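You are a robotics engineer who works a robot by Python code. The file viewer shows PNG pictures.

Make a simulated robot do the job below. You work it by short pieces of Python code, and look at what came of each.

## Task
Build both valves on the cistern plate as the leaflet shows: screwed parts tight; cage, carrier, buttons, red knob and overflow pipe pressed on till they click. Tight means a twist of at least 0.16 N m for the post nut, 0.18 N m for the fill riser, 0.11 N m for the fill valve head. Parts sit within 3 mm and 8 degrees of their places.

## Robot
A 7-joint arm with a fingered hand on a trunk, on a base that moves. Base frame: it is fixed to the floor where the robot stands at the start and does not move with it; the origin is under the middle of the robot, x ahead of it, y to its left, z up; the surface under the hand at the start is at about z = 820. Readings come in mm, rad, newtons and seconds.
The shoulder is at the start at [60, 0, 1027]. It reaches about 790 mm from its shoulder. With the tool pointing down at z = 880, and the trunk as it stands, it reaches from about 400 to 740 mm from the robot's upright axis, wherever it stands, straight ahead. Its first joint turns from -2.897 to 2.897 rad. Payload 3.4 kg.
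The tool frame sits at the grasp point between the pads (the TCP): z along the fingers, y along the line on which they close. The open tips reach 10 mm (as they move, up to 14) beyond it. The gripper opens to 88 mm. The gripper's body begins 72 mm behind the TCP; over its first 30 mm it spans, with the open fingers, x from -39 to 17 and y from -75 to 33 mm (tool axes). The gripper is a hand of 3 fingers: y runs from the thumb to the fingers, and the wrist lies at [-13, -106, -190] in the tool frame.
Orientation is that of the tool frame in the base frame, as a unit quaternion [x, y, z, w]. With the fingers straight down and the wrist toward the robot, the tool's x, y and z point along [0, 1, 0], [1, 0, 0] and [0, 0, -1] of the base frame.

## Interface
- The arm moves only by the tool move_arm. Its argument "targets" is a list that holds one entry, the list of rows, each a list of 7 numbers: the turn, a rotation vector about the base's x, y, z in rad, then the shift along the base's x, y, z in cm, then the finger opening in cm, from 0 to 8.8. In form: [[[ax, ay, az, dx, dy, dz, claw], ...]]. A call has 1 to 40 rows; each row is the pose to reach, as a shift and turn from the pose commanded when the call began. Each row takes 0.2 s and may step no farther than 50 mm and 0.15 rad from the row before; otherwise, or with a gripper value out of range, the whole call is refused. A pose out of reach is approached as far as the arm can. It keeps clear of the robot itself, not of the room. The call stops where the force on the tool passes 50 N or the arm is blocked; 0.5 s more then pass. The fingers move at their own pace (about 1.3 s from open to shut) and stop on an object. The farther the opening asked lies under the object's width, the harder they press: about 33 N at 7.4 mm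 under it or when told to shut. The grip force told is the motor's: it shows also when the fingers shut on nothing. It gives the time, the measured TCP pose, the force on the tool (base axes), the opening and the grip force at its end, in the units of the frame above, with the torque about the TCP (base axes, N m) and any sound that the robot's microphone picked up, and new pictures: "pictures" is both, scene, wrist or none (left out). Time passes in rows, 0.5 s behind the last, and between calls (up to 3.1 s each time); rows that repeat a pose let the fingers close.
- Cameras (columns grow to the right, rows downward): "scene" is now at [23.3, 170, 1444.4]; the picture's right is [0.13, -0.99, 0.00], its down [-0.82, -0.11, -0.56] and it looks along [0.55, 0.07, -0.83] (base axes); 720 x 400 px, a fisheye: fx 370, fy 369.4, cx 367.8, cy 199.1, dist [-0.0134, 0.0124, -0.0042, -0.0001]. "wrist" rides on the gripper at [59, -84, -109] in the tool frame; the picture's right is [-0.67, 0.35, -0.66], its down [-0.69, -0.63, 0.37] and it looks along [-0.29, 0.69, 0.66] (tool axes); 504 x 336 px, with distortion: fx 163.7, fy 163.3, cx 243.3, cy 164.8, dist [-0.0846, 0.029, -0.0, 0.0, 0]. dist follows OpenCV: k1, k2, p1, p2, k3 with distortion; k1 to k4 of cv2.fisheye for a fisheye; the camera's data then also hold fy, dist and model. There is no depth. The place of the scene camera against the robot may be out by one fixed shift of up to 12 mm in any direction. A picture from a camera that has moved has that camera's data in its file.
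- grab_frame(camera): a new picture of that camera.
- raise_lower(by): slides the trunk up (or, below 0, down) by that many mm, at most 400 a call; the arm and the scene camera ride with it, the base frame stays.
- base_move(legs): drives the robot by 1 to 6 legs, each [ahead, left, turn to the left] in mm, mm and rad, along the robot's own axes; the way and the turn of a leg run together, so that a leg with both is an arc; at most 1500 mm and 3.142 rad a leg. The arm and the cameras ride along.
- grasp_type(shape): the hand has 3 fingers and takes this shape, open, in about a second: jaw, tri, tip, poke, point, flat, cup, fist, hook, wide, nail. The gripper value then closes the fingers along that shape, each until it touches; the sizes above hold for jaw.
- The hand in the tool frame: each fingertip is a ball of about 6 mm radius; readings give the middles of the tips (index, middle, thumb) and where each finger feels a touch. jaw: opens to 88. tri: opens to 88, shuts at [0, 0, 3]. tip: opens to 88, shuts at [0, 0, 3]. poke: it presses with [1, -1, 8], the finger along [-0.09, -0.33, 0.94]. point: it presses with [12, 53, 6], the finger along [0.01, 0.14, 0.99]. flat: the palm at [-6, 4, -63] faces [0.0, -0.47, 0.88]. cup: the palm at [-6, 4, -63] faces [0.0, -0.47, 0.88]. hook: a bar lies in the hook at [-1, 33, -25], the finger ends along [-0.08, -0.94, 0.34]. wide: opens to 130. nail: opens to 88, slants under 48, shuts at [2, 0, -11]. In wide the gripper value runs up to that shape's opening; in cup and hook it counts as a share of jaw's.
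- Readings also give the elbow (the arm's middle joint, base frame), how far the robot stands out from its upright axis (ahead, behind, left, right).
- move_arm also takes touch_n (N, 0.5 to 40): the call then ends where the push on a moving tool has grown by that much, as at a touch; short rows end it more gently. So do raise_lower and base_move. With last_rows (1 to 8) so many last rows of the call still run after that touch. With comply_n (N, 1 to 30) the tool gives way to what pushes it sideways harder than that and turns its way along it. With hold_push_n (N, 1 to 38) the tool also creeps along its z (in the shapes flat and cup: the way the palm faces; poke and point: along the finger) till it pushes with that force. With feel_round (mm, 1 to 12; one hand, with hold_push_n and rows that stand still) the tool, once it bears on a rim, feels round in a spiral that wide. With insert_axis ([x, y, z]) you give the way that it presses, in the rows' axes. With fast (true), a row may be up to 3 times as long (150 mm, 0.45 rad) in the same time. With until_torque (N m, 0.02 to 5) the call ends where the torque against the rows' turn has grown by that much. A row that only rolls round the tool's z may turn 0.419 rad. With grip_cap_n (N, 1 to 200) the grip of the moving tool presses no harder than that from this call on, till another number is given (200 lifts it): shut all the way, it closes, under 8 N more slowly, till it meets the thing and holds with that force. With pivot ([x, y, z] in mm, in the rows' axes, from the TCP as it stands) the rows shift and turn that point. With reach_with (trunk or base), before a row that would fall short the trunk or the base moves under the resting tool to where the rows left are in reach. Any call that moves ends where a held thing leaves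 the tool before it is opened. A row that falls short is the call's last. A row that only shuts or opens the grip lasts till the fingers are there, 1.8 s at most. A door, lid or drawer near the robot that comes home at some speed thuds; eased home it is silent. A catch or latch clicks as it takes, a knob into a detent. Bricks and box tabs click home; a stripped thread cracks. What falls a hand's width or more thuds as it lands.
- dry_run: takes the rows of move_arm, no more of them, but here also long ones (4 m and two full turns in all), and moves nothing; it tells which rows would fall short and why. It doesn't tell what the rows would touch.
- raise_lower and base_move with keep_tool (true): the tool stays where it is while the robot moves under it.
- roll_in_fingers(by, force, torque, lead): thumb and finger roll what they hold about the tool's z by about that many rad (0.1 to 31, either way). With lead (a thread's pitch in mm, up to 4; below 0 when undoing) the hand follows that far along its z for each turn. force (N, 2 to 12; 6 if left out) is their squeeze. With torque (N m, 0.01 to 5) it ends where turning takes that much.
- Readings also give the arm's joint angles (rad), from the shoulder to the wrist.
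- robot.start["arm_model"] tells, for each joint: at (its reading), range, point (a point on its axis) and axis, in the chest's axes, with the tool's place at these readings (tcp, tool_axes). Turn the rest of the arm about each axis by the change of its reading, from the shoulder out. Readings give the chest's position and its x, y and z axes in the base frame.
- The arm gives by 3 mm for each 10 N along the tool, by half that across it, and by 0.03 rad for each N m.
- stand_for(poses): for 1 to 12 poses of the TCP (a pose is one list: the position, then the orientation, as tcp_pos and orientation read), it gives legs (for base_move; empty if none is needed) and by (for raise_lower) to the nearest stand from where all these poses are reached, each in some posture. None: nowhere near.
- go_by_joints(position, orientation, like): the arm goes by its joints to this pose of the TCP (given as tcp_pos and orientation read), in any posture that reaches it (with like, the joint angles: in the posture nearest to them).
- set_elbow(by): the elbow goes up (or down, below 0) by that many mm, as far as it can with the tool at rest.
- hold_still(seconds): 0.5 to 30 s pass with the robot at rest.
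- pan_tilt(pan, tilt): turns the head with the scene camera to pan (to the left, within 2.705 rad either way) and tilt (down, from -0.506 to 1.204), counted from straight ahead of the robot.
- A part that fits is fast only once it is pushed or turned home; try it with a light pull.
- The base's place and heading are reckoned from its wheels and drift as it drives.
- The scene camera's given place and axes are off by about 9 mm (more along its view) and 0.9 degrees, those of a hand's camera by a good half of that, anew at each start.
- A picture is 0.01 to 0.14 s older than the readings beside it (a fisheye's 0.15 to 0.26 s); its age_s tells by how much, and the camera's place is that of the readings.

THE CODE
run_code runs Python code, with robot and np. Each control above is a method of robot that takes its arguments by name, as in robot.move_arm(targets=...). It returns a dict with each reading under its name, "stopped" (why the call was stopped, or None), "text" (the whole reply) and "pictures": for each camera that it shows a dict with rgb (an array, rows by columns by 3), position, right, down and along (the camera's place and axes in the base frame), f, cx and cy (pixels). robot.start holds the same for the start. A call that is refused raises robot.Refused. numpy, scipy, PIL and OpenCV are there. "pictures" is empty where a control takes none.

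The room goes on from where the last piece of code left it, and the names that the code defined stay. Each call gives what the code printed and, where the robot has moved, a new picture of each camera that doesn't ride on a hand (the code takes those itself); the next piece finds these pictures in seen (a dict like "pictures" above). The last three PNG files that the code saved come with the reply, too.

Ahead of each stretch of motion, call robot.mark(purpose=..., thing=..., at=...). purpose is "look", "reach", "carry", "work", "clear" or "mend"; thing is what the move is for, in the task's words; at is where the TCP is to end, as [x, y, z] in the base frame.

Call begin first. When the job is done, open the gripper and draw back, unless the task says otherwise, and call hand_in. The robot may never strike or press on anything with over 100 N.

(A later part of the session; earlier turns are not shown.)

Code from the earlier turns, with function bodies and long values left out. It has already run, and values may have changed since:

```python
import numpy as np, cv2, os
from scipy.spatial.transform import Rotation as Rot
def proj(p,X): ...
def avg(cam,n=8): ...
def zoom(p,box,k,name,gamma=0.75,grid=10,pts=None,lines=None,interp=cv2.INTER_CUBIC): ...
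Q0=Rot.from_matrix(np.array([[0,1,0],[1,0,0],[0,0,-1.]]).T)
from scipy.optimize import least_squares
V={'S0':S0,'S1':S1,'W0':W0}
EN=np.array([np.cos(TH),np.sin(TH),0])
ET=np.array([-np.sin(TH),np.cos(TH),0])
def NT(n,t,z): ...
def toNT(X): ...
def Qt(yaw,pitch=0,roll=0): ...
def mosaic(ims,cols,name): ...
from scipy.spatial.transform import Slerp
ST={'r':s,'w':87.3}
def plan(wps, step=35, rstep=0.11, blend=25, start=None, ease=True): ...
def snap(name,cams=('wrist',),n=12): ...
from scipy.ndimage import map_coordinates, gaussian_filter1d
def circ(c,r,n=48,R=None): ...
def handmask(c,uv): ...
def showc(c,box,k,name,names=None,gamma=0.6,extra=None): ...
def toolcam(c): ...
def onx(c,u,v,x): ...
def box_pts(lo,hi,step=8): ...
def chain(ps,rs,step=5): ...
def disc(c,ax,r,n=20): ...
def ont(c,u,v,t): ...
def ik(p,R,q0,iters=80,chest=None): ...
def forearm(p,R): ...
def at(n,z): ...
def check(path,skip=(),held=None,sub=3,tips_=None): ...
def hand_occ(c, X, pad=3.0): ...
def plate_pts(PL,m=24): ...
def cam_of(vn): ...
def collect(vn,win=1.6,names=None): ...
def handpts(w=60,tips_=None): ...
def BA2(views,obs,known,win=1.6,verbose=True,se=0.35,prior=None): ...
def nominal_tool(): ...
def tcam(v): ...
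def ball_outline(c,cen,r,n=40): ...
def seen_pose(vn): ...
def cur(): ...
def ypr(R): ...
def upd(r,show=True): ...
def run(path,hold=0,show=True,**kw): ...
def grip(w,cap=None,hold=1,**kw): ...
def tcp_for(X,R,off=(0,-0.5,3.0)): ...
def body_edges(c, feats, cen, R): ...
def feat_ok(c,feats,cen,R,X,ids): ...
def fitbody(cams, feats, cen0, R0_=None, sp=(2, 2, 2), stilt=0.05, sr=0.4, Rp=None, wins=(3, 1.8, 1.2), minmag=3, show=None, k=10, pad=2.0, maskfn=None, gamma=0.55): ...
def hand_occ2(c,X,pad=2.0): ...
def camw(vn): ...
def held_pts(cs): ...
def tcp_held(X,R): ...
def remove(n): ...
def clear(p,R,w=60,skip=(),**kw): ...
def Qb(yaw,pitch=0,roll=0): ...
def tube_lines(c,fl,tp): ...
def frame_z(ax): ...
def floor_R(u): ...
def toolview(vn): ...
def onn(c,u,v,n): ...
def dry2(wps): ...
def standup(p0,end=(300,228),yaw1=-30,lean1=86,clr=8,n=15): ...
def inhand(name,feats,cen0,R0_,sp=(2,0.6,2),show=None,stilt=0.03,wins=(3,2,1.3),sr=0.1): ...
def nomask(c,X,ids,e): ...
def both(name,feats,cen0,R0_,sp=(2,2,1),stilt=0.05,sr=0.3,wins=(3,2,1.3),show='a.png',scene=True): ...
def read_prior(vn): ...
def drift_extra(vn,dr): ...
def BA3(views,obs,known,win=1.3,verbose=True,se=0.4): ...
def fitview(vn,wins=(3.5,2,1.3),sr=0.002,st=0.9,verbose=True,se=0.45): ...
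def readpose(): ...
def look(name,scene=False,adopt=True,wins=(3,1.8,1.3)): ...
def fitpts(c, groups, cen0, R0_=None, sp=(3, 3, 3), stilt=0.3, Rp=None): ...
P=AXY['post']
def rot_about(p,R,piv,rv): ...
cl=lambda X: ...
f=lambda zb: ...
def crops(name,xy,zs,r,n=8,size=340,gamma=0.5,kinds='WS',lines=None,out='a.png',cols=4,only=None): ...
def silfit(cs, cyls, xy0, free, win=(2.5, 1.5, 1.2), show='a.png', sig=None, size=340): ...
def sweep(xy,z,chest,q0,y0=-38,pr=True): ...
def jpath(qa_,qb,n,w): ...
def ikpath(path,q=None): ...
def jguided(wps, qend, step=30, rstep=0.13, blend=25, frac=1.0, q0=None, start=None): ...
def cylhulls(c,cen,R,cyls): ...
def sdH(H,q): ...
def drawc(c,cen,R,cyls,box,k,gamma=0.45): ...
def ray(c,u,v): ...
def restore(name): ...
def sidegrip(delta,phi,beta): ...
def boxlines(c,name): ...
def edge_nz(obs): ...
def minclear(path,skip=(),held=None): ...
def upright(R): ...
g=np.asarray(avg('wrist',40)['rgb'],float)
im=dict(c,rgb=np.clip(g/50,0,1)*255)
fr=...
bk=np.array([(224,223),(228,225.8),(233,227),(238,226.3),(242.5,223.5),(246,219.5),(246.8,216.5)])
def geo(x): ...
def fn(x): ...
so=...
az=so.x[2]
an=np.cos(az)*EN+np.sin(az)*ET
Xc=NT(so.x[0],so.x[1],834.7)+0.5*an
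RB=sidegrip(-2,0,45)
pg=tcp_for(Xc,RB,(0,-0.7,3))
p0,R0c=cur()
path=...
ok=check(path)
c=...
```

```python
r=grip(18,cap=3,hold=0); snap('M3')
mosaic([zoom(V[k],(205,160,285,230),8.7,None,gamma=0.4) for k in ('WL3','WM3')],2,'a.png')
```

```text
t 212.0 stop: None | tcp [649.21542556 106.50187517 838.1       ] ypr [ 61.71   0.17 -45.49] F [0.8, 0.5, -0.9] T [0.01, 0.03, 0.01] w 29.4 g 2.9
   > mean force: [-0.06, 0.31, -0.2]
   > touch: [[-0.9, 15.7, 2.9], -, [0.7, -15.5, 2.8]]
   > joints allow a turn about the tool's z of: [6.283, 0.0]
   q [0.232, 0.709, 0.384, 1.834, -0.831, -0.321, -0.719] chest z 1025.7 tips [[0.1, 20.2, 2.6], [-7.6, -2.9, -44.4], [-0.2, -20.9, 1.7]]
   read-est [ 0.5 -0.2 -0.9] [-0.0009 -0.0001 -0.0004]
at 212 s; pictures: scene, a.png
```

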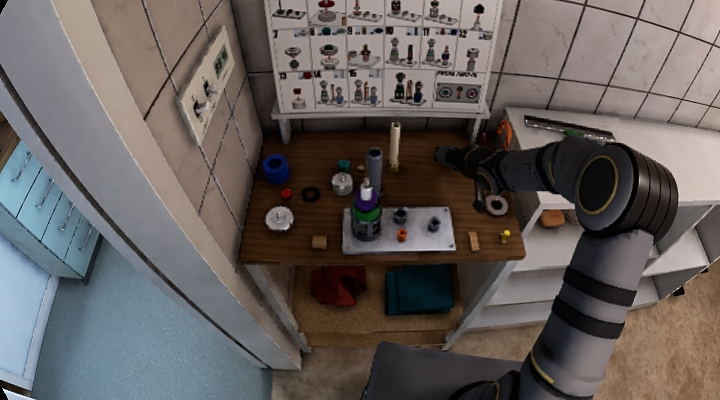

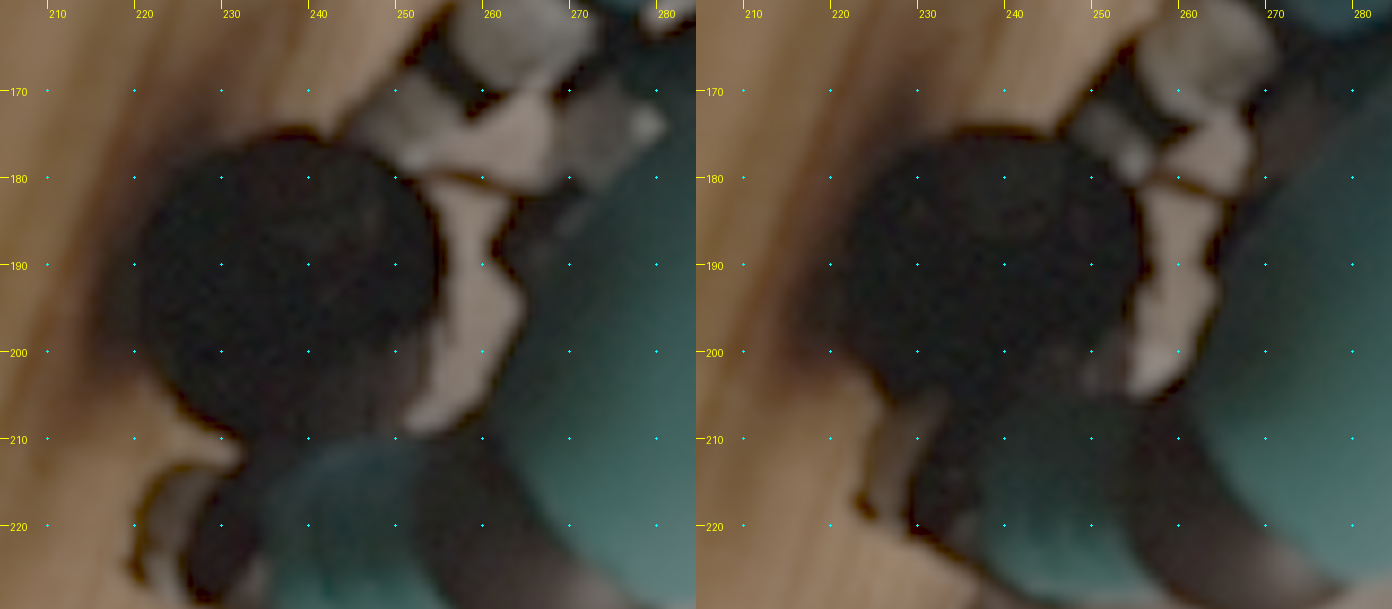

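```python
p0,R0c=cur(); a_t=R0c.inv().apply(an); a_t[1]=0.0; a_t/=np.linalg.norm(a_t); print(a_t)
cen_t=np.array([0,0.0,2.3])+0.5*a_t
HELD={'p':cen_t-7.3*a_t,'R':frame_z(a_t)}; hp=held_pts([(15.1,0,14.6)])
R1=upright(Qt(5,0,45)); sl=Slerp([0,1],Rot.concatenate([R0c,R1])); c0=p0+R0c.apply(cen_t); c1=NT(590,0,0)
path=[]; n=17; U=np.cumsum([0.4,0.7]+[1]*(n-4)+[0.7,0.4]); U/=U[-1]
for u in U:
    R=sl(u); a_=R.apply(a_t); h=15*np.sqrt(1-a_[2]**2)+7.3*abs(a_[2]); v=min(1,u*1.6); v=v*(2-v)
    X=c0+(c1-c0)*v; X[2]=c0[2]-15+h+2.2*min(1,u*15); path.append((X-R.apply(cen_t),R,18))
ok=check(path,held=hp,skip=('table',)); print(ikpath(path)[::3,4:].round(1).T, minclear(path), max((b[1]*a[1].inv()).magnitude() for a,b in zip(path,path[1:])))
```

```text
[ 0.7012861   0.         -0.71287994]
code147:7: RuntimeWarning: invalid value encountered in sqrt
  R=sl(u); a_=R.apply(a_t); h=15*np.sqrt(1-a_[2]**2)+7.3*abs(a_[2]); v=min(1,u*1.6); v=v*(2-v)
Traceback (most recent call last):
  File "code28", line 13, in clear
    def clear(p,R,w=60,skip=(),**kw): return _clear(p,R,w,skip=tuple(skip)+tuple(NOWGONE),**kw)
                                             ~~~~~~^^^^^^^^^^^^^^^^^^^^^^^^^^^^^^^^^^^^^^^^^^^^
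  File "code18", line 40, in clear
    H=handpts(w,tips_); X=np.c_[np.array(p)+R.apply(H[:,:3]),H[:,3]]; fa,D=forearm(p,R); X=np.vstack([X,fa])
                                                                           ~~~~~~~^^^^^
  File "code18", line 34, in forearm
    return chain([w,e],[38,55],step=20),D
           ~~~~~^^^^^^^^^^^^^^^^^^^^^^^
  File "code16", line 18, in chain
    a,b=np.array(ps[i],float),np.array(ps[i+1],float); n=max(2,int(np.linalg.norm(b-a)/step)+1)
                                                               ~~~^^^^^^^^^^^^^^^^^^^^^^^^^^
ValueError: cannot convert float NaN to integer
at 212 s; pictures: none, as the robot has not moved
```

```python
def flip_path(R1,c1,n=17):
    sl=Slerp([0,1],Rot.concatenate([R0c,R1])); path=[]; U=np.cumsum([0.4,0.7]+[1]*(n-4)+[0.7,0.4]); U/=U[-1]
    for u in U:
        R=sl(min(u,1)); a_=R.apply(a_t); h=15*np.sqrt(max(0,1-a_[2]**2))+7.3*abs(a_[2]); v=min(1,u*1.6); v=v*(2-v)
        X=c0+(c1-c0)*v; X[2]=c0[2]-15+h+2.2*min(1,u*15); path.append((X-R.apply(cen_t),R,18))
    return path
for yaw1,ln in ((5,45),(20,45),(5,30)):
    R1=upright(Qt(yaw1,0,45)) if ln==45 else Qt(yaw1,0,ln)
    path=flip_path(R1,NT(590,15,0))
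    ok=check(path,held=hp,skip=('table',)); print(ikpath(path)[::3,4:].round(1).T, [clear(*q,top=1)[0][0] for q in path[-4:]], max((b[1]*a[1].inv()).magnitude() for a,b in zip(path,path[1:])))
```

```text
rows 17 D 383 423 [('shelf', (17.1, 16)), ('under', (22.6, 0)), ('hookbase', (24.3, 16)), ('plate', (35.4, 16)), ('inlet', (36.7, 3))] | every row is in reach
[[-0.8 -1.1 -1.5 -1.6 -1.7 -1.7]
 [-0.3 -0.2 -0.3 -0.5 -0.7 -0.8]
 [-0.6 -0.1  0.7  1.2  1.5  1.8]] [('table', 5.9), ('table', 5.1), ('table', 4.5), ('table', 4.1)] 0.118386921095246
rows 17 D 393 468 [('hookbase', (-6.2, 16)), ('shelf', (8.4, 16)), ('under', (22.6, 0)), ('hook2', (23.8, 15)), ('plate', (39.4, 16))] | every row is in reach
[[-0.9 -1.4 -1.8 -1.9 -1.9 -1.9]
 [-0.3 -0.3 -0.4 -0.7 -0.9 -1. ]
 [-0.6  0.2  0.9  1.3  1.7  1.9]] [('hookbase', 5.4), ('hookbase', -0.9), ('hookbase', -5.0), ('hookbase', -6.2)] 0.11176373699854042
rows 17 D 374 407 [('under', (22.6, 0)), ('inlet', (31.6, 3)), ('plate', (37.1, 15)), ('chrome', (40.2, 0)), ('ledge', (40.8, 0))] | every row is in reach
[[-0.8 -0.9 -1.1 -1.5 -1.7 -1.7]
 [-0.3 -0.3 -0.2 -0.3 -0.4 -0.6]
 [-0.7 -0.3  0.2  1.   1.5  1.8]] [('table', 8.7), ('table', 8.2), ('table', 7.9), ('table', 7.7)] 0.10547446713802888
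at 212 s; pictures: scene
```

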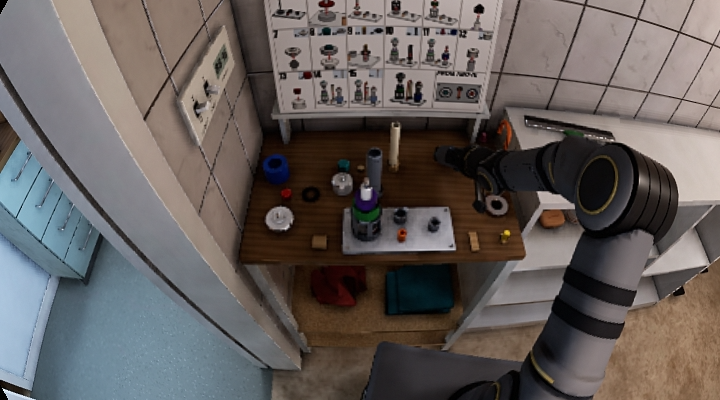

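```python
R1=Qt(8,0,31); path=flip_path(R1,NT(588,10,0),n=15)
ok=check(path,held=hp,skip=('table',))
if ok[0]>15 and ok[1]:
    r=run(path); look('N3',scene=True); c=camw('WN3'); p,R=cur(); b=p+R.apply(HELD['p']); print(b,R.apply(a_t))
    cs=fitview('SN3',sr=0.004,st=2); v=proj(cs,b[None])[0]; NUT0=[(15.1,0,14.6),(7.4,14.6,24)]
    mosaic([drawc(c,b,R*HELD['R'],NUT0,(205,165,275,235),10,0.4),drawc(cs,b,R*HELD['R'],NUT0,(v[0]-20,v[1]-24,v[0]+20,v[1]+16),17,0.45)],2,'a.png')
```

```text
rows 15 D 376 414 [('under', (22.7, 0)), ('hookbase', (32.7, 14)), ('inlet', (35.0, 3)), ('plate', (35.6, 14)), ('chrome', (40.5, 0))] | every row is in reach
t 215.6 stop: None | tcp [570.71542556 136.50187517 834.9       ] ypr [ 8.05 -0.03 30.76] F [0.4, 0.4, -0.4] T [0.01, 0.01, -0.03] w 29.0 g 2.9
   > touch: [[-1.4, 16.1, 2.7], -, [2.0, -16.1, 3.1]]
   > joints allow a turn about the tool's z of: [2.443, -1.745]
   q [0.848, 1.082, 1.093, 1.791, -0.471, 0.311, -0.037] chest z 1025.7 tips [[0.1, 20.2, 2.6], [-7.6, -2.9, -44.4], [-0.2, -20.9, 1.7]]
   read-est [-1.2 -1.3 -1.8] [-0.0036 -0.002   0.0009]
  WN3 n 238 12 mad 0.33 rot [-0.0006  0.0022  0.0017] tr [ 0.5 -0.1  0.4] [0.14 0.07 0.13]
  seen [571.1 136.8 835.2] [ 8.18  0.03 30.8 ] seen-est [-0.79 -0.99 -1.51] [-0.0034 -0.0007  0.0032] seen-read [0.4 0.3 0.3]
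[571.2334166  136.4048588  826.61203262] [-0.08404925  0.22192571  0.97143435]
  SN3 n 242 15 mad 0.23 rot [-0.0009 -0.0004 -0.0005] tr [-0.3  0.4  0.2] [1.12 1.03 0.88]
at 216 s; pictures: scene, a.png
```

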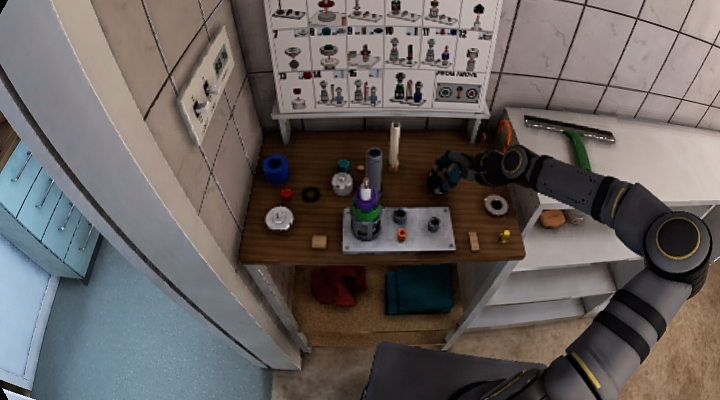

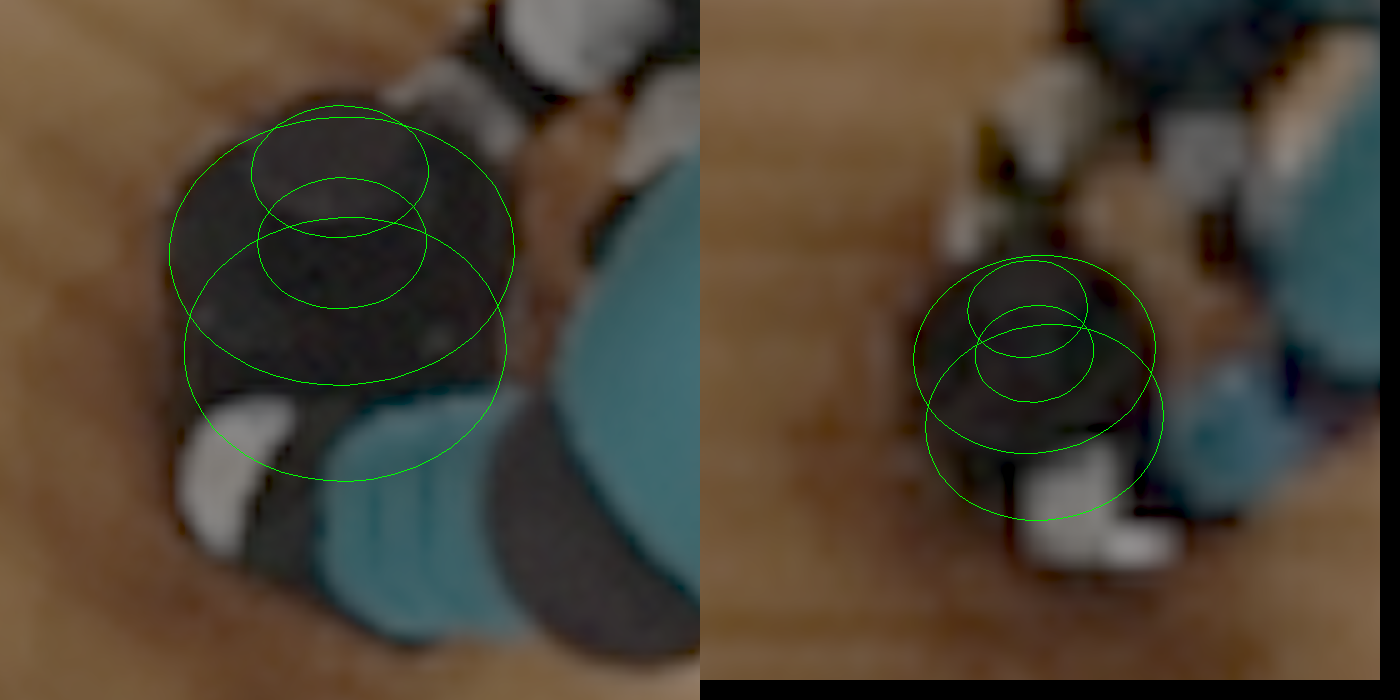

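```python
print(ST['r']['elbow']); p0,R0c=cur(); cz=p0+R0c.apply(cen_t)
pd=p0+[0,0,-4.6]
RN=Qt(25); Xn=np.r_[cz[:2],827.6]; pg=tcp_for(Xn,RN,(0,0,2.5))
path=[(p0+[0,0,-2.6],R0c,18),(pd,R0c,18),(pd,R0c,42)]
sl=Slerp([0,1],Rot.concatenate([R0c,RN])); t0=pd+R0c.apply([0,0,2.5])
for u in (0.12,0.32,0.54,0.76,0.92,1): R=sl(u); path.append((tcp_for(t0+(Xn+[0,0,1]-t0)*u+[0,0,2*np.sin(np.pi*u)],R,(0,0,2.5)),R,42))
ok=check(path,skip=('table',)); print(minclear(path)); print(ikpath(path)[:,4:].round(1).T)
if ok[0]>15 and ok[1]:
    r=run(path); look('O3',scene=True); c=camw('WO3'); cs=fitview('SO3',sr=0.004,st=2); b=np.r_[Xn[:2],819.6]; v=proj(cs,b[None])[0]
    mosaic([drawc(c,b,Rot.identity(),NUT0,(205,160,275,230),10,0.4),drawc(cs,b,Rot.identity(),NUT0,(v[0]-20,v[1]-24,v[0]+20,v[1]+16),17,0.45)],2,'a.png')
```

```text
[274.6, -156.6, 1133.4]
rows 9 D 401 414 [('under', (22.4, 1)), ('plate', (24.3, 2)), ('hookbase', (32.8, 0)), ('hook2', (51.6, 0)), ('ledge', (52.1, 6))] | every row is in reach
(1.4, 'table')
[[-0.4 -0.4 -0.4 -0.4 -0.3 -0.3 -0.3 -0.3 -0.3]
 [ 0.3  0.3  0.3  0.3  0.3  0.3  0.2  0.2  0.2]
 [-0.1 -0.1 -0.1 -0.1 -0.2 -0.3 -0.3 -0.3 -0.4]]
t 218.6 stop: None | tcp [571.01542556 138.00187517 830.4       ] ypr [25.15 -0.16  0.2 ] F [-0.3, 0.5, 0.5] T [0.0, -0.01, 0.01] w 41.5 g 0.0
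   > joints allow a turn about the tool's z of: [2.793, -1.92]
   q [0.532, 0.75, 0.833, 1.85, -0.689, 0.223, -0.031] chest z 1025.7 tips [[0.0, 27.8, 3.3], [-8.1, -2.6, -39.3], [-0.3, -28.2, 4.1]]
   read-est [ 0.4 -0.  -0.7] [0.0045 0.     0.0026]
  WO3 n 110 4 mad 0.37 rot [-0.0011  0.0039  0.0002] tr [ 0.2 -0.5 -0.1] [0.09 0.12 0.09]
  seen [571.  138.1 829.8] [25.16  0.06  0.33] seen-est [ 0.39  0.1  -1.34] [0.0039 0.0043 0.0028] seen-read [-0.   0.1 -0.6]
  SO3 n 243 15 mad 0.22 rot [ 0.0002 -0.0006 -0.0002] tr [-0.4 -0.5  0. ] [1.12 1.04 0.88]
at 219 s; pictures: scene, a.png
```

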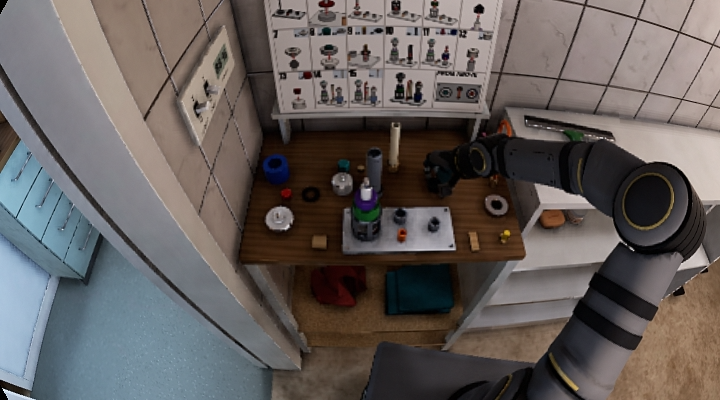

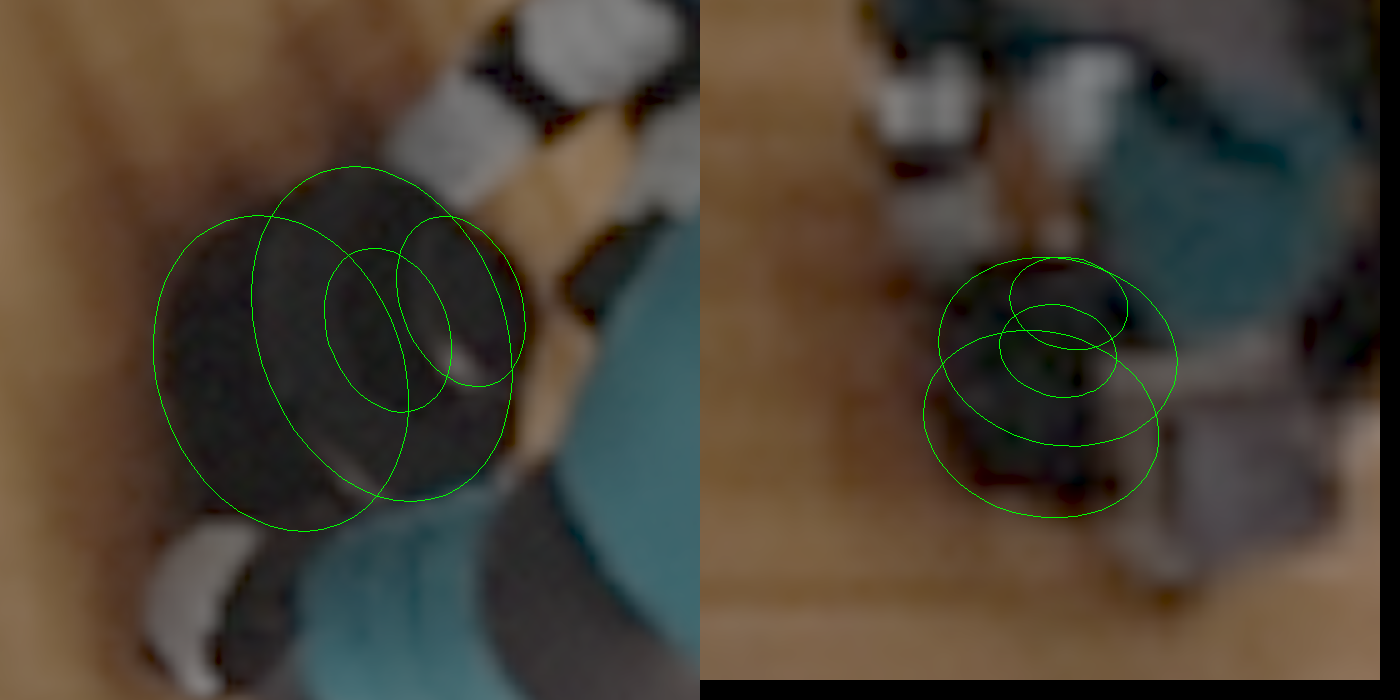

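```python
pts=np.array([(257.9,191),(257.3,187),(255.2,183),(252.5,180.8),(256.8,196.5),(256.3,201),(255.3,205),(220.6,193),(221.5,188),(224,184),(228,181),(233,178),(238,176.2),(242,176.2)])
g=np.asarray(avg('wrist',30)['rgb'],float); im=dict(c,rgb=np.clip(g/60,0,1)*255)
xy,C=silfit([c],[[15.1,819.6,834.2],[7.5,834,843.8]],Xn[:2],[0],show=None,sig=[2,2,0.1])
p,R=cur(); print('in tool',R.inv().apply(np.r_[xy,827]-p))
mosaic([zoom(im,(212,168,266,222),13,None,gamma=0.7),drawc(im,np.r_[xy,819.6],Rot.identity(),NUT0,(212,168,266,222),13,0.7)],2,'a.png')
```

```text
xy [572.54 137.91] cyls [[15.4, 819.6, 834.2], [7.5, 834.0, 843.8]] sd [0.15 0.1  0.11] mad 0.23575440156497002
in tool [-1.11877834  1.07914313  2.75087888]
at 219 s; pictures: a.png
```

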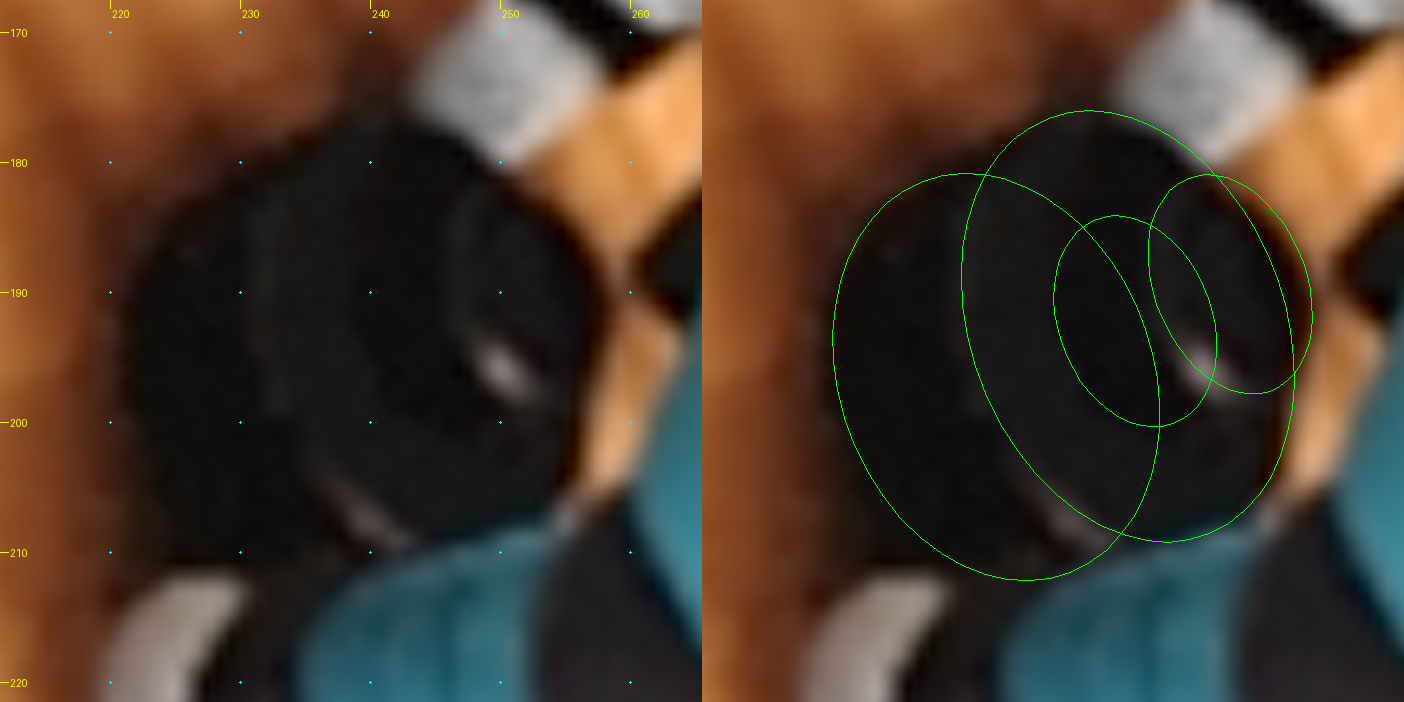

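```python
p0,R0c=cur()
robot.mark(purpose='reach',thing='post nut',at=[float(v) for v in p0])
r=grip(18,cap=3,hold=0); snap('P3')
robot.mark(purpose='carry',thing='post nut',at=[432.,257.,990.])
r=run([(p0+[0,0,d],R0c,18) for d in (3,8,14)]); snap('Q3')
mosaic([zoom(dict(V[k],rgb=np.clip(np.asarray(V[k]['rgb'],float)/70,0,1)*255),(212,168,266,222),13,None,gamma=0.7) for k in ('WP3','WQ3')],2,'a.png')
```

```text
t 219.8 stop: None | tcp [570.91542556 138.10187517 830.3       ] ypr [25.15 -0.21  0.1 ] F [-0.3, 0.5, -0.3] T [0.02, 0.0, -0.01] w 27.1 g 3.3
   > mean force: [-0.08, -0.07, 0.22]
   > touch: [[-0.3, 13.7, 2.7], -, [-0.1, -15.7, 4.3]]
   > joints allow a turn about the tool's z of: [2.793, -1.92]
   q [0.531, 0.749, 0.833, 1.85, -0.689, 0.223, -0.031] chest z 1025.7 tips [[0.0, 18.8, 2.3], [-7.8, -2.9, -42.8], [0.1, -20.7, 2.9]]
   read-est [-0.1 -0.   0.5] [-0.0003 -0.0061 -0.0003]
t 221.1 stop: None | tcp [571.01542556 138.90187517 845.2       ] ypr [25.15 -0.21  0.1 ] F [-0.2, -0.5, -0.3] T [0.01, -0.02, 0.01] w 26.9 g 3.1
   > touch: [[0.1, 13.9, 3.8], -, [0.1, -15.8, 2.9]]
   > joints allow a turn about the tool's z of: [2.793, -1.92]
   q [0.562, 0.728, 0.878, 1.85, -0.668, 0.26, -0.045] chest z 1025.7 tips [[0.0, 18.8, 2.3], [-6.8, -2.6, -43.3], [0.1, -20.7, 2.9]]
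   read-est [0.  0.8 1.4] [-0.0003 -0.0061 -0.0003]
at 221 s; pictures: scene, a.png
```

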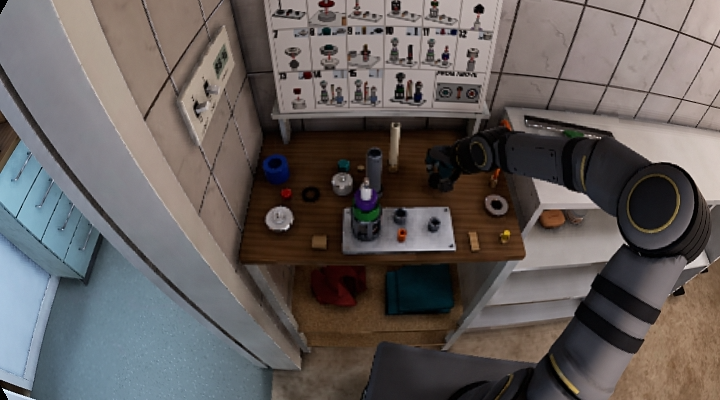

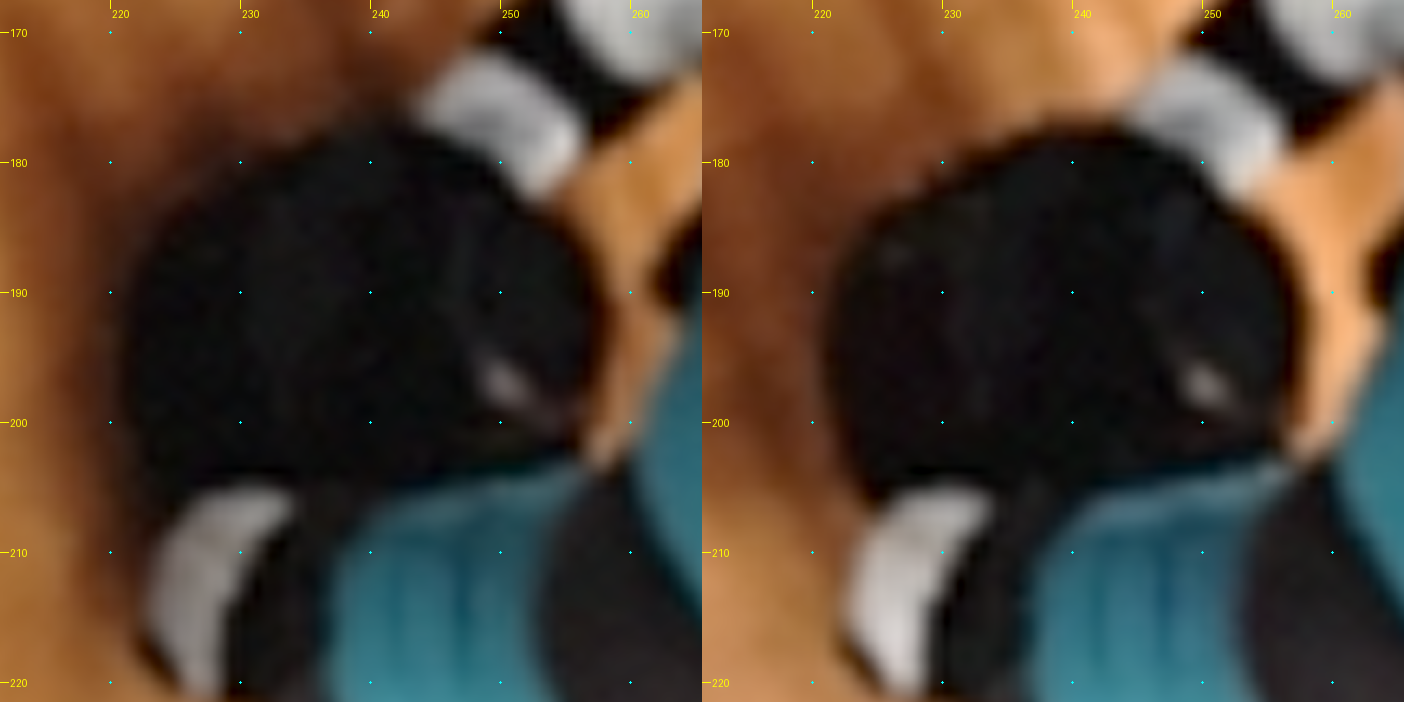

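```python
p0,R0c=cur(); HELD={'p':np.array([-0.2,-0.8,10.3]),'R':Q0.inv()*Rot.identity()}; HELD['R']=frame_z(np.array([0,0,-1.])); hp=held_pts([(15.3,0,15),(7.5,15,24)])
RS=Qt(55); pa=tcp_held([*P,987.5],RS)
path=plan([(p0+[-25,5,45],R0c,18),(np.array([478,195,990.]),Qt(45),18),(pa+[8,-12,12],Qt(53),18),(pa+[0,0,5],RS,18),(pa,RS,18)],step=25,rstep=0.12,blend=18)
ok=check(path,held=hp,skip=('post',)); print(ikpath(path)[::2,4:].round(1).T)
if ok[0]>12 and ok[1]:
    r=run(path); look('R3',scene=True); c=camw('WR3'); p,R=cur(); b=p+R.apply(HELD['p']); print(b-[*P,0])
    cs=fitview('SR3',sr=0.004,st=2); v=proj(cs,b[None])[0]
    def stack(c): return [(lambda u:np.vstack([u,u[:1]]))(proj(c,circ([*P,z],r_,48))) for z,r_ in ((983,4),(962.5,9.2),(937,18.8))]
    def cyl_lines(c,cen,R,cyls): return [(lambda u:np.vstack([u,u[:1]]))(proj(c,circ(cen+R.apply([0,0,z]),r_,48,R))) for r_,z0,z1 in cyls for z in (z0,z1)]
    mosaic([zoom(c,(190,165,265,240),9.3,None,gamma=0.5,lines=stack(c)+cyl_lines(c,b,R*HELD['R'],NUT0)),zoom(cs,(v[0]-20,v[1]-20,v[0]+20,v[1]+20),17.4,None,gamma=0.55,lines=stack(cs)+cyl_lines(cs,b,R*HELD['R'],NUT0))],2,'a.png')
```

```text
rows 13 D 376 400 [('table', (16.1, 0)), ('piston', (25.5, 12)), ('under', (37.1, 0)), ('plate', (38.1, 0)), ('riser', (50.3, 5))] | every row is in reach
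[[-0.6 -0.3  0.5  0.6  0.6  0.6  0.6]
 [ 0.3  0.3  0.5  0.6  0.7  0.8  0.7]
 [-0.1 -0.3 -1.  -1.1 -1.1 -1.1 -1.1]]
t 224.2 stop: None | tcp [431.01542556 258.50187517 999.1       ] ypr [54.76 -0.04 -0.22] F [0.9, 0.5, -0.4] T [0.02, -0.04, 0.01] w 25.4 g 2.5
   > touch: [[0.5, 15.7, 4.0], -, [-1.3, -15.9, 3.1]]
   > joints allow a turn about the tool's z of: [3.142, -1.92]
   q [0.904, 0.571, 1.669, 1.963, -0.384, 0.667, -0.339] chest z 1025.7 tips [[0.5, 19.2, 4.0], [-6.8, -2.6, -43.3], [-0.5, -20.9, 2.0]]
   read-est [-1.2  1.   1.3] [-0.0008 -0.0039 -0.0042]
  WR3 n 146 10 mad 0.2 rot [-0.0007 -0.0004 -0.0017] tr [ 0.6 -1.2 -0.4] [0.43 0.4  0.36]
  seen [431.4 257.4 999.5] [54.64 -0.09 -0.24] seen-est [-0.83 -0.11  1.7 ] [-0.0001 -0.0044 -0.0064] seen-read [ 0.4 -1.1  0.4]
[ -0.79135752  -0.10926459 989.20064163]
  SR3 n 213 12 mad 0.21 rot [ 0.0003 -0.0005 -0.0001] tr [-0.4 -0.4 -0.1] [1.18 1.1  0.93]
at 224 s; pictures: scene, a.png
```

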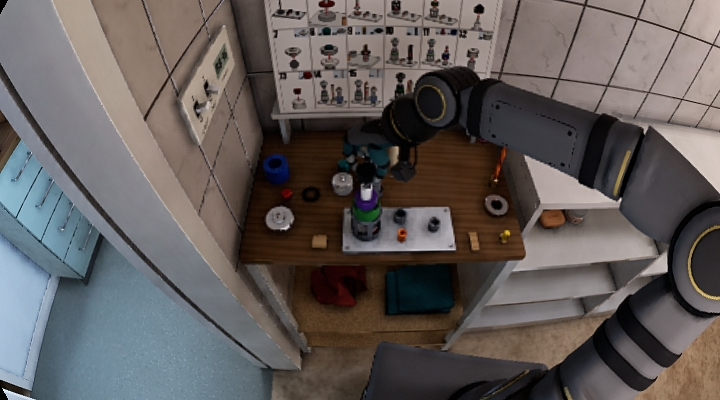

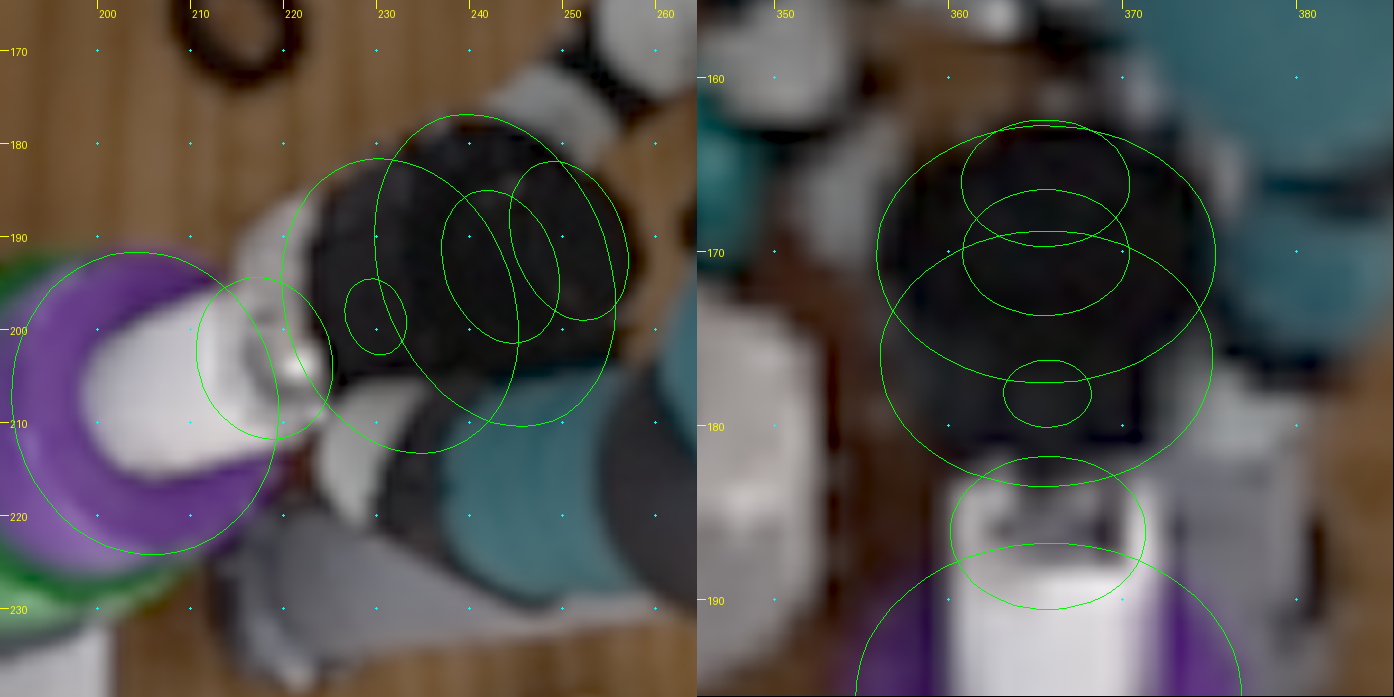

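```python
def stretch(v,m=70): return dict(v,rgb=np.clip(np.asarray(v['rgb'],float)/m,0,1)*255)
mosaic([zoom(stretch(V[k],m),(212,168,266,222),13,None,gamma=0.7) for k,m in (('WQ3',70),('WR3',70))],2,'a.png')
def silfit2(cs,cyls,cen0,R0_,sp=(2,2,2),stilt=0.05,sr=0.3,win=(2.5,1.5,1.2),show=None,size=680,mask=None,pad=1.0,dark=None,Rp=None):
    # free pose of a stack of cylinders from its outline
    Rp=Rp or Rot.identity()
    def un(x): return np.array(cen0)+x[:3],R0_*Rot.from_rotvec([x[3],x[4],0]),[(r_+x[5],z0,z1) for r_,z0,z1 in cyls]
    x=np.zeros(6)
    for w in win:
        E=[]
        for ci,c in enumerate(cs):
            cen,R,C=un(x); H=cylhulls(c,cen,R,C); pts=[]; im=np.asarray(c['rgb'],float)**0.6
            for h in H:
                hh=np.vstack([h,h[:1]]); s=np.r_[0,np.cumsum(np.linalg.norm(np.diff(hh,axis=0),axis=1))]; u=np.arange(0,s[-1],1.2)
                f=lambda u:np.c_[np.interp(u%s[-1],s,hh[:,0]),np.interp(u%s[-1],s,hh[:,1])]
                q=f(u); t=f(u+0.7)-f(u-0.7); t/=np.linalg.norm(t,axis=1)[:,None]; n=np.c_[t[:,1],-t[:,0]]
                ok=sdH(H,q)>-0.05
                if mask: ok&=mask(ci,q)
                for a,b in zip(q[ok],n[ok]):
                    k=np.arange(-w,w+.01,.1); sm=lambda o:np.stack([map_coordinates(im[...,ch],[a[1]+b[1]*(k+o),a[0]+b[0]*(k+o)],order=1) for ch in range(3)],1)
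                    g=np.linalg.norm(sm(.5)-sm(-.5),axis=1); g2=np.maximum(g-0.6*g.max(),0); i=g.argmax()
                    if 0<i<len(k)-1 and g[i]>1.2: pts.append(a+b*(k*g2).sum()/g2.sum())
            E.append(np.array(pts))
        fn=lambda x:np.concatenate([sdH(cylhulls(c,*un(x)),e)/0.4 for c,e in zip(cs,E) if len(e)]+[Rp.inv().apply(x[:3])/np.array(sp),x[3:5]/stilt,x[5:]/sr])
        so=least_squares(fn,x,loss='soft_l1',x_scale=[1,1,1,.05,.05,1],jac=lambda x:np.stack([(fn(x+d)-fn(x-d))/2/d.max() for d in np.diag([.1,.1,.1,.005,.005,.05])],1)); x=so.x
    cen,R,C=un(x); print('  n',[len(e) for e in E],'cen',cen.round(2),'axis',R.apply([0,0,1]).round(3),'dr',x[5].round(2),'sd',np.sqrt(np.diag(np.linalg.inv(so.jac.T@so.jac))).round(2),'mad',(np.median(np.abs(so.fun))*.4).round(2))
    if show:
        ims=[]
        for c,e in zip(cs,E):
            uv=np.vstack(cylhulls(c,cen,R,C)); lo=uv.min(0)-6; hi=uv.max(0)+6
            ims.append(zoom(c,(*lo,*hi),size/(hi-lo).max(),None,gamma=0.5,lines=cyl_lines(c,cen,R,C),pts=e if len(e) else None))
        mosaic(ims,min(len(ims),1400//size),show)
    return cen,R
mk=lambda ci,q:(q[:,1]<202)&~((q[:,0]>243)&(q[:,1]<183)&(q[:,0]<254))
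for k in ('WP3','WQ3','WR3'):
    print(k); silfit2([toolview(k)],NUT0,HELD['p'],HELD['R'],sp=(2,0.4,0.3),stilt=0.02,mask=mk,show='b.png')
```

```text
WP3
  n [38] cen [-1.17 -0.29 10.05] axis [ 0.003  0.007 -1.   ] dr 0.6 sd [0.31 0.39 0.41 0.02 0.01 0.13] mad 0.17
WQ3
  n [50] cen [-1.13 -0.22 10.13] axis [ 0.006 -0.001 -1.   ] dr 0.37 sd [0.26 0.34 0.35 0.02 0.01 0.12] mad 0.14
WR3
  n [49] cen [-1.69  0.15 10.07] axis [-0.003  0.02  -1.   ] dr -0.1 sd [0.29 0.41 0.4  0.02 0.01 0.12] mad 0.17
at 224 s; pictures: a.png, b.png
```

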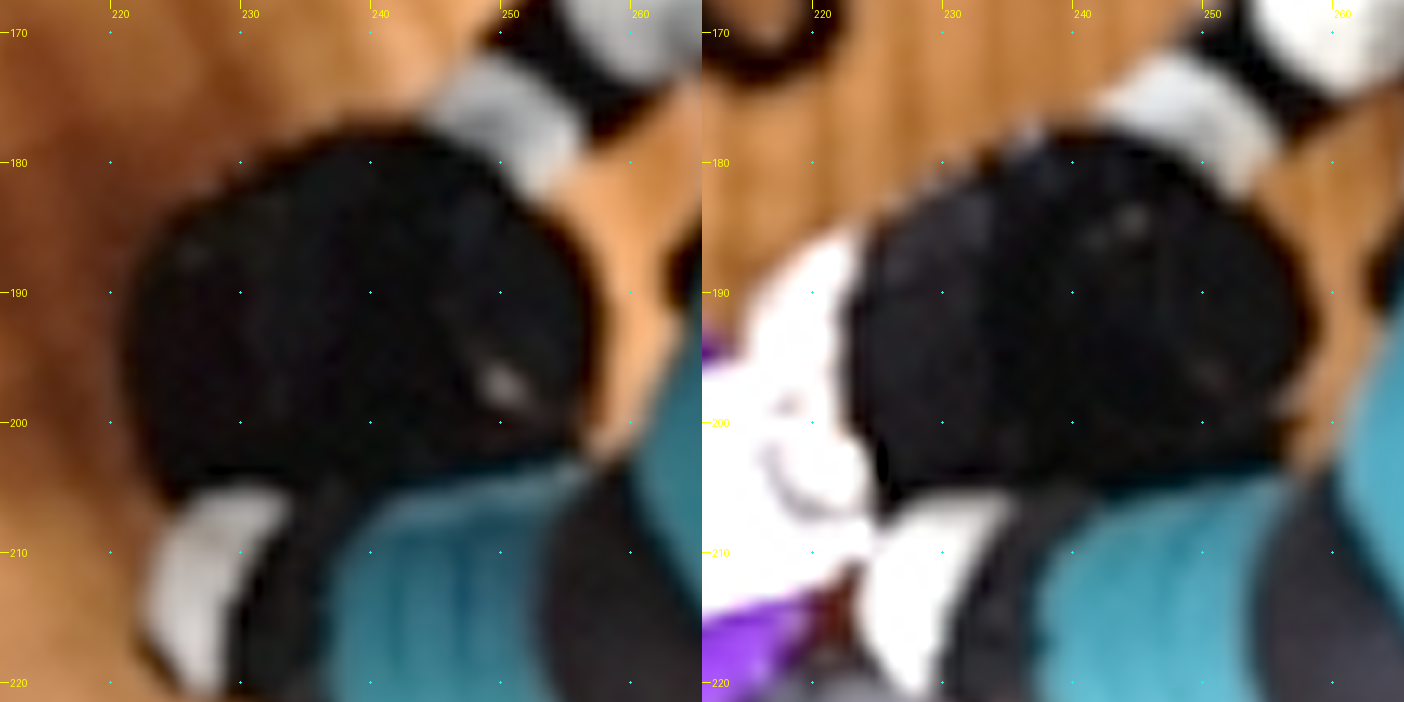

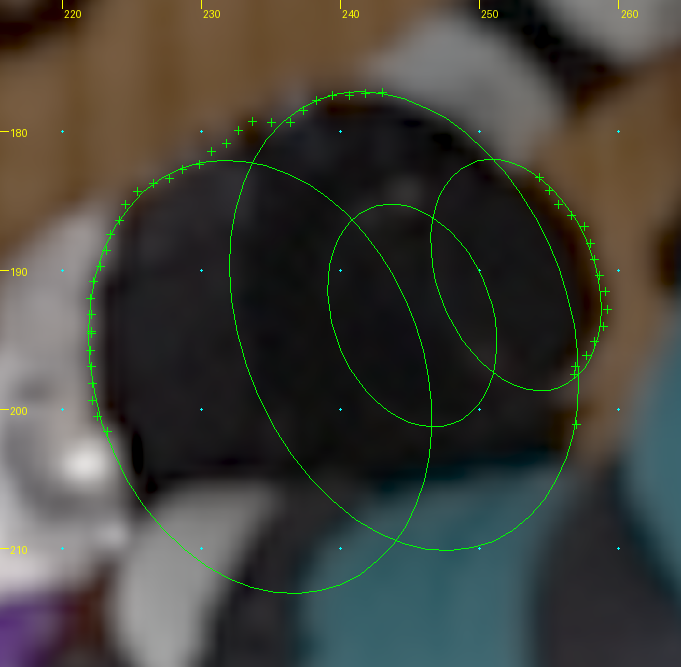

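```python
HELD['p']=np.array([-1.65,0.1,10.1]); p,R=cur(); b=p+R.apply(HELD['p']); print('nut',b[:2]-P,toNT(b-[*P,0])[:2])
t1,_=fitbody([c],[('side',-22,-2,9.2),('rim',-25.5,9.3,'near'),('rim',0,9.2,'near')],[*P,962.5],sp=(2,2,0.7),stilt=0.003,sr=0.3,show='a.png'); print('tube',toNT(t1-[*P,0])[:2])
t2,_=fitbody([c],[('rim',0,18.8,'all')],[*P,937],sp=(2,2,0.5),stilt=0.003,sr=0.3); print('purple',toNT(t2-[*P,0])[:2])
t3,_=fitbody([cs],[('side',-22,-2,9.2)],[*P,962.5],sp=(2,2,0.7),stilt=0.003,sr=0.5); print('tube scene',toNT(t3-[*P,0])[:2])
n3,_=silfit2([cs],NUT0,b,R*HELD['R'],sp=(2,2,0.3),stilt=0.01,show='b.png'); print('nut scene',toNT(n3-[*P,0])[:2])
```

```text
nut [0.89257125 0.16250609] [ 0.90646043 -0.0376981 ]
  fit n [42] mad 0.19 cen [432.73 256.87 962.74] [0.48 0.31 0.73] tilt deg(x,y) [0.1 0. ] [0.2 0.2] dr [-0.1  -0.02 -1.06]
tube [0.65225036 0.03016726]
  fit n [39] mad 0.26 cen [432.31 256.63 937.09] [0.3 0.2 0.5] tilt deg(x,y) [-0. -0.] [0.2 0.2] dr [0.45]
purple [ 0.18936091 -0.11664633]
  fit n [20] mad 0.03 cen [432.2  256.37 962.5 ] [1.95 0.47 0.7 ] tilt deg(x,y) [ 0. -0.] [0.2 0.2] dr [-0.06]
tube scene [ 0.02201941 -0.34152611]
  n [46] cen [432.24 256.81 989.4 ] axis [-0.012  0.004  1.   ] dr 0.22 sd [0.36 0.21 0.3  0.01 0.01 0.13] mad 0.22
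nut scene [0.16547911 0.08051084]
at 224 s; pictures: a.png, b.png
```

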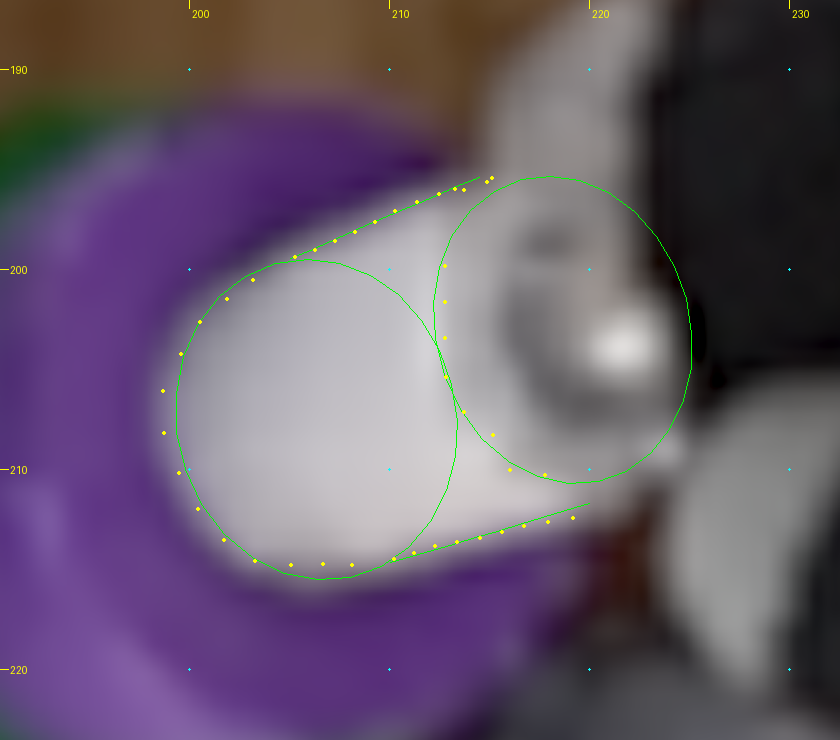

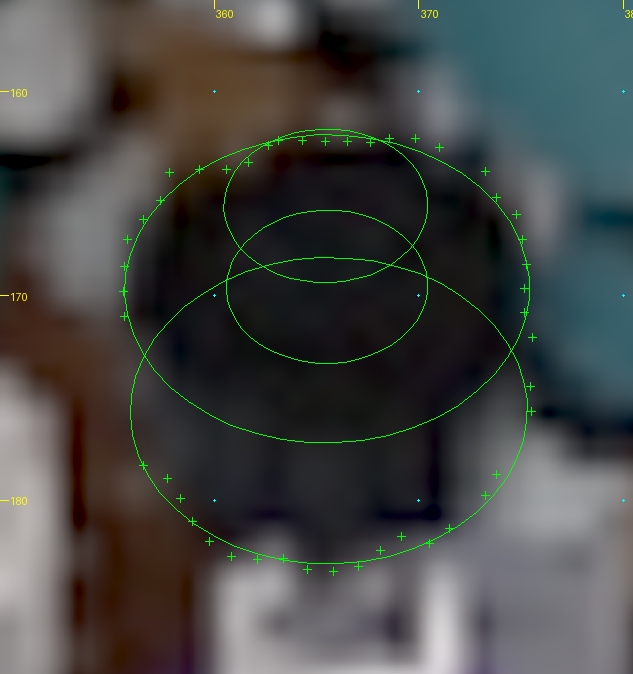

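```python
p0,R0c=cur(); s=-0.35*EN
r=run([(p0+s+[0,0,-d],R0c,18) for d in (2.5,4.5,6,7.5,9,10.5,12,13.5,15)],touch_n=1.6)
look('S3',scene=True); c=camw('WS3'); p,R=cur(); cs=fitview('SS3',sr=0.004,st=2)
cen,Rb=silfit2([c,cs],NUT0,p+R.apply(HELD['p']),R*HELD['R'],sp=(2,2,2),stilt=0.1,mask=lambda ci,q:mk(ci,q) if ci==0 else np.ones(len(q),bool),show='a.png'); print(R.inv().apply(cen-p))
```

```text
t 226.8 stop: stopped in row 9: the force on the tool changed by as much as was asked; the commanded pose now lies on the row's line, as far along as the tool got | tcp [432.11542556 259.10187517 986.        ] ypr [54.76 -0.16 -0.2 ] F [0.3, 1.0, -0.5] T [0.01, -0.03, 0.0] w 25.1 g 2.6
   > touch: [[0.5, 14.9, 5.3], -, [0.1, -16.1, 3.2]]
   > joints allow a turn about the tool's z of: [3.142, -1.92]
   > stopped in row 9: the force on the tool changed by as much as was asked; the commanded pose now lies on the row's line, as far along as the tool got
   q [0.892, 0.574, 1.639, 1.993, -0.394, 0.627, -0.34] chest z 1025.7 tips [[0.5, 19.2, 4.0], [-6.8, -2.6, -43.3], [-0.7, -20.6, 3.5]]
  WS3 n 143 10 mad 0.19 rot [-0.0019 -0.0008 -0.0017] tr [-0.5 -1.5  0.3] [0.41 0.37 0.35]
  seen [430.7 257.1 986.6] [54.62 -0.14 -0.28] seen-est [-1.43 -2.02  0.56] [-0.0009 -0.0012 -0.0025] seen-read [-1.4 -2.   0.6]
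  SS3 n 208 12 mad 0.2 rot [ 0.0003 -0.0008 -0.0007] tr [-0.4 -0.3 -0.4] [1.19 1.09 0.94]
  n [48, 46] cen [431.87 256.43 975.98] axis [-0.038  0.034  0.999] dr 0.28 sd [0.46 0.3  0.61 0.03 0.02 0.13] mad 0.29
[-1.28966967 -0.17778222 10.58963279]
at 227 s; pictures: scene, a.png
```

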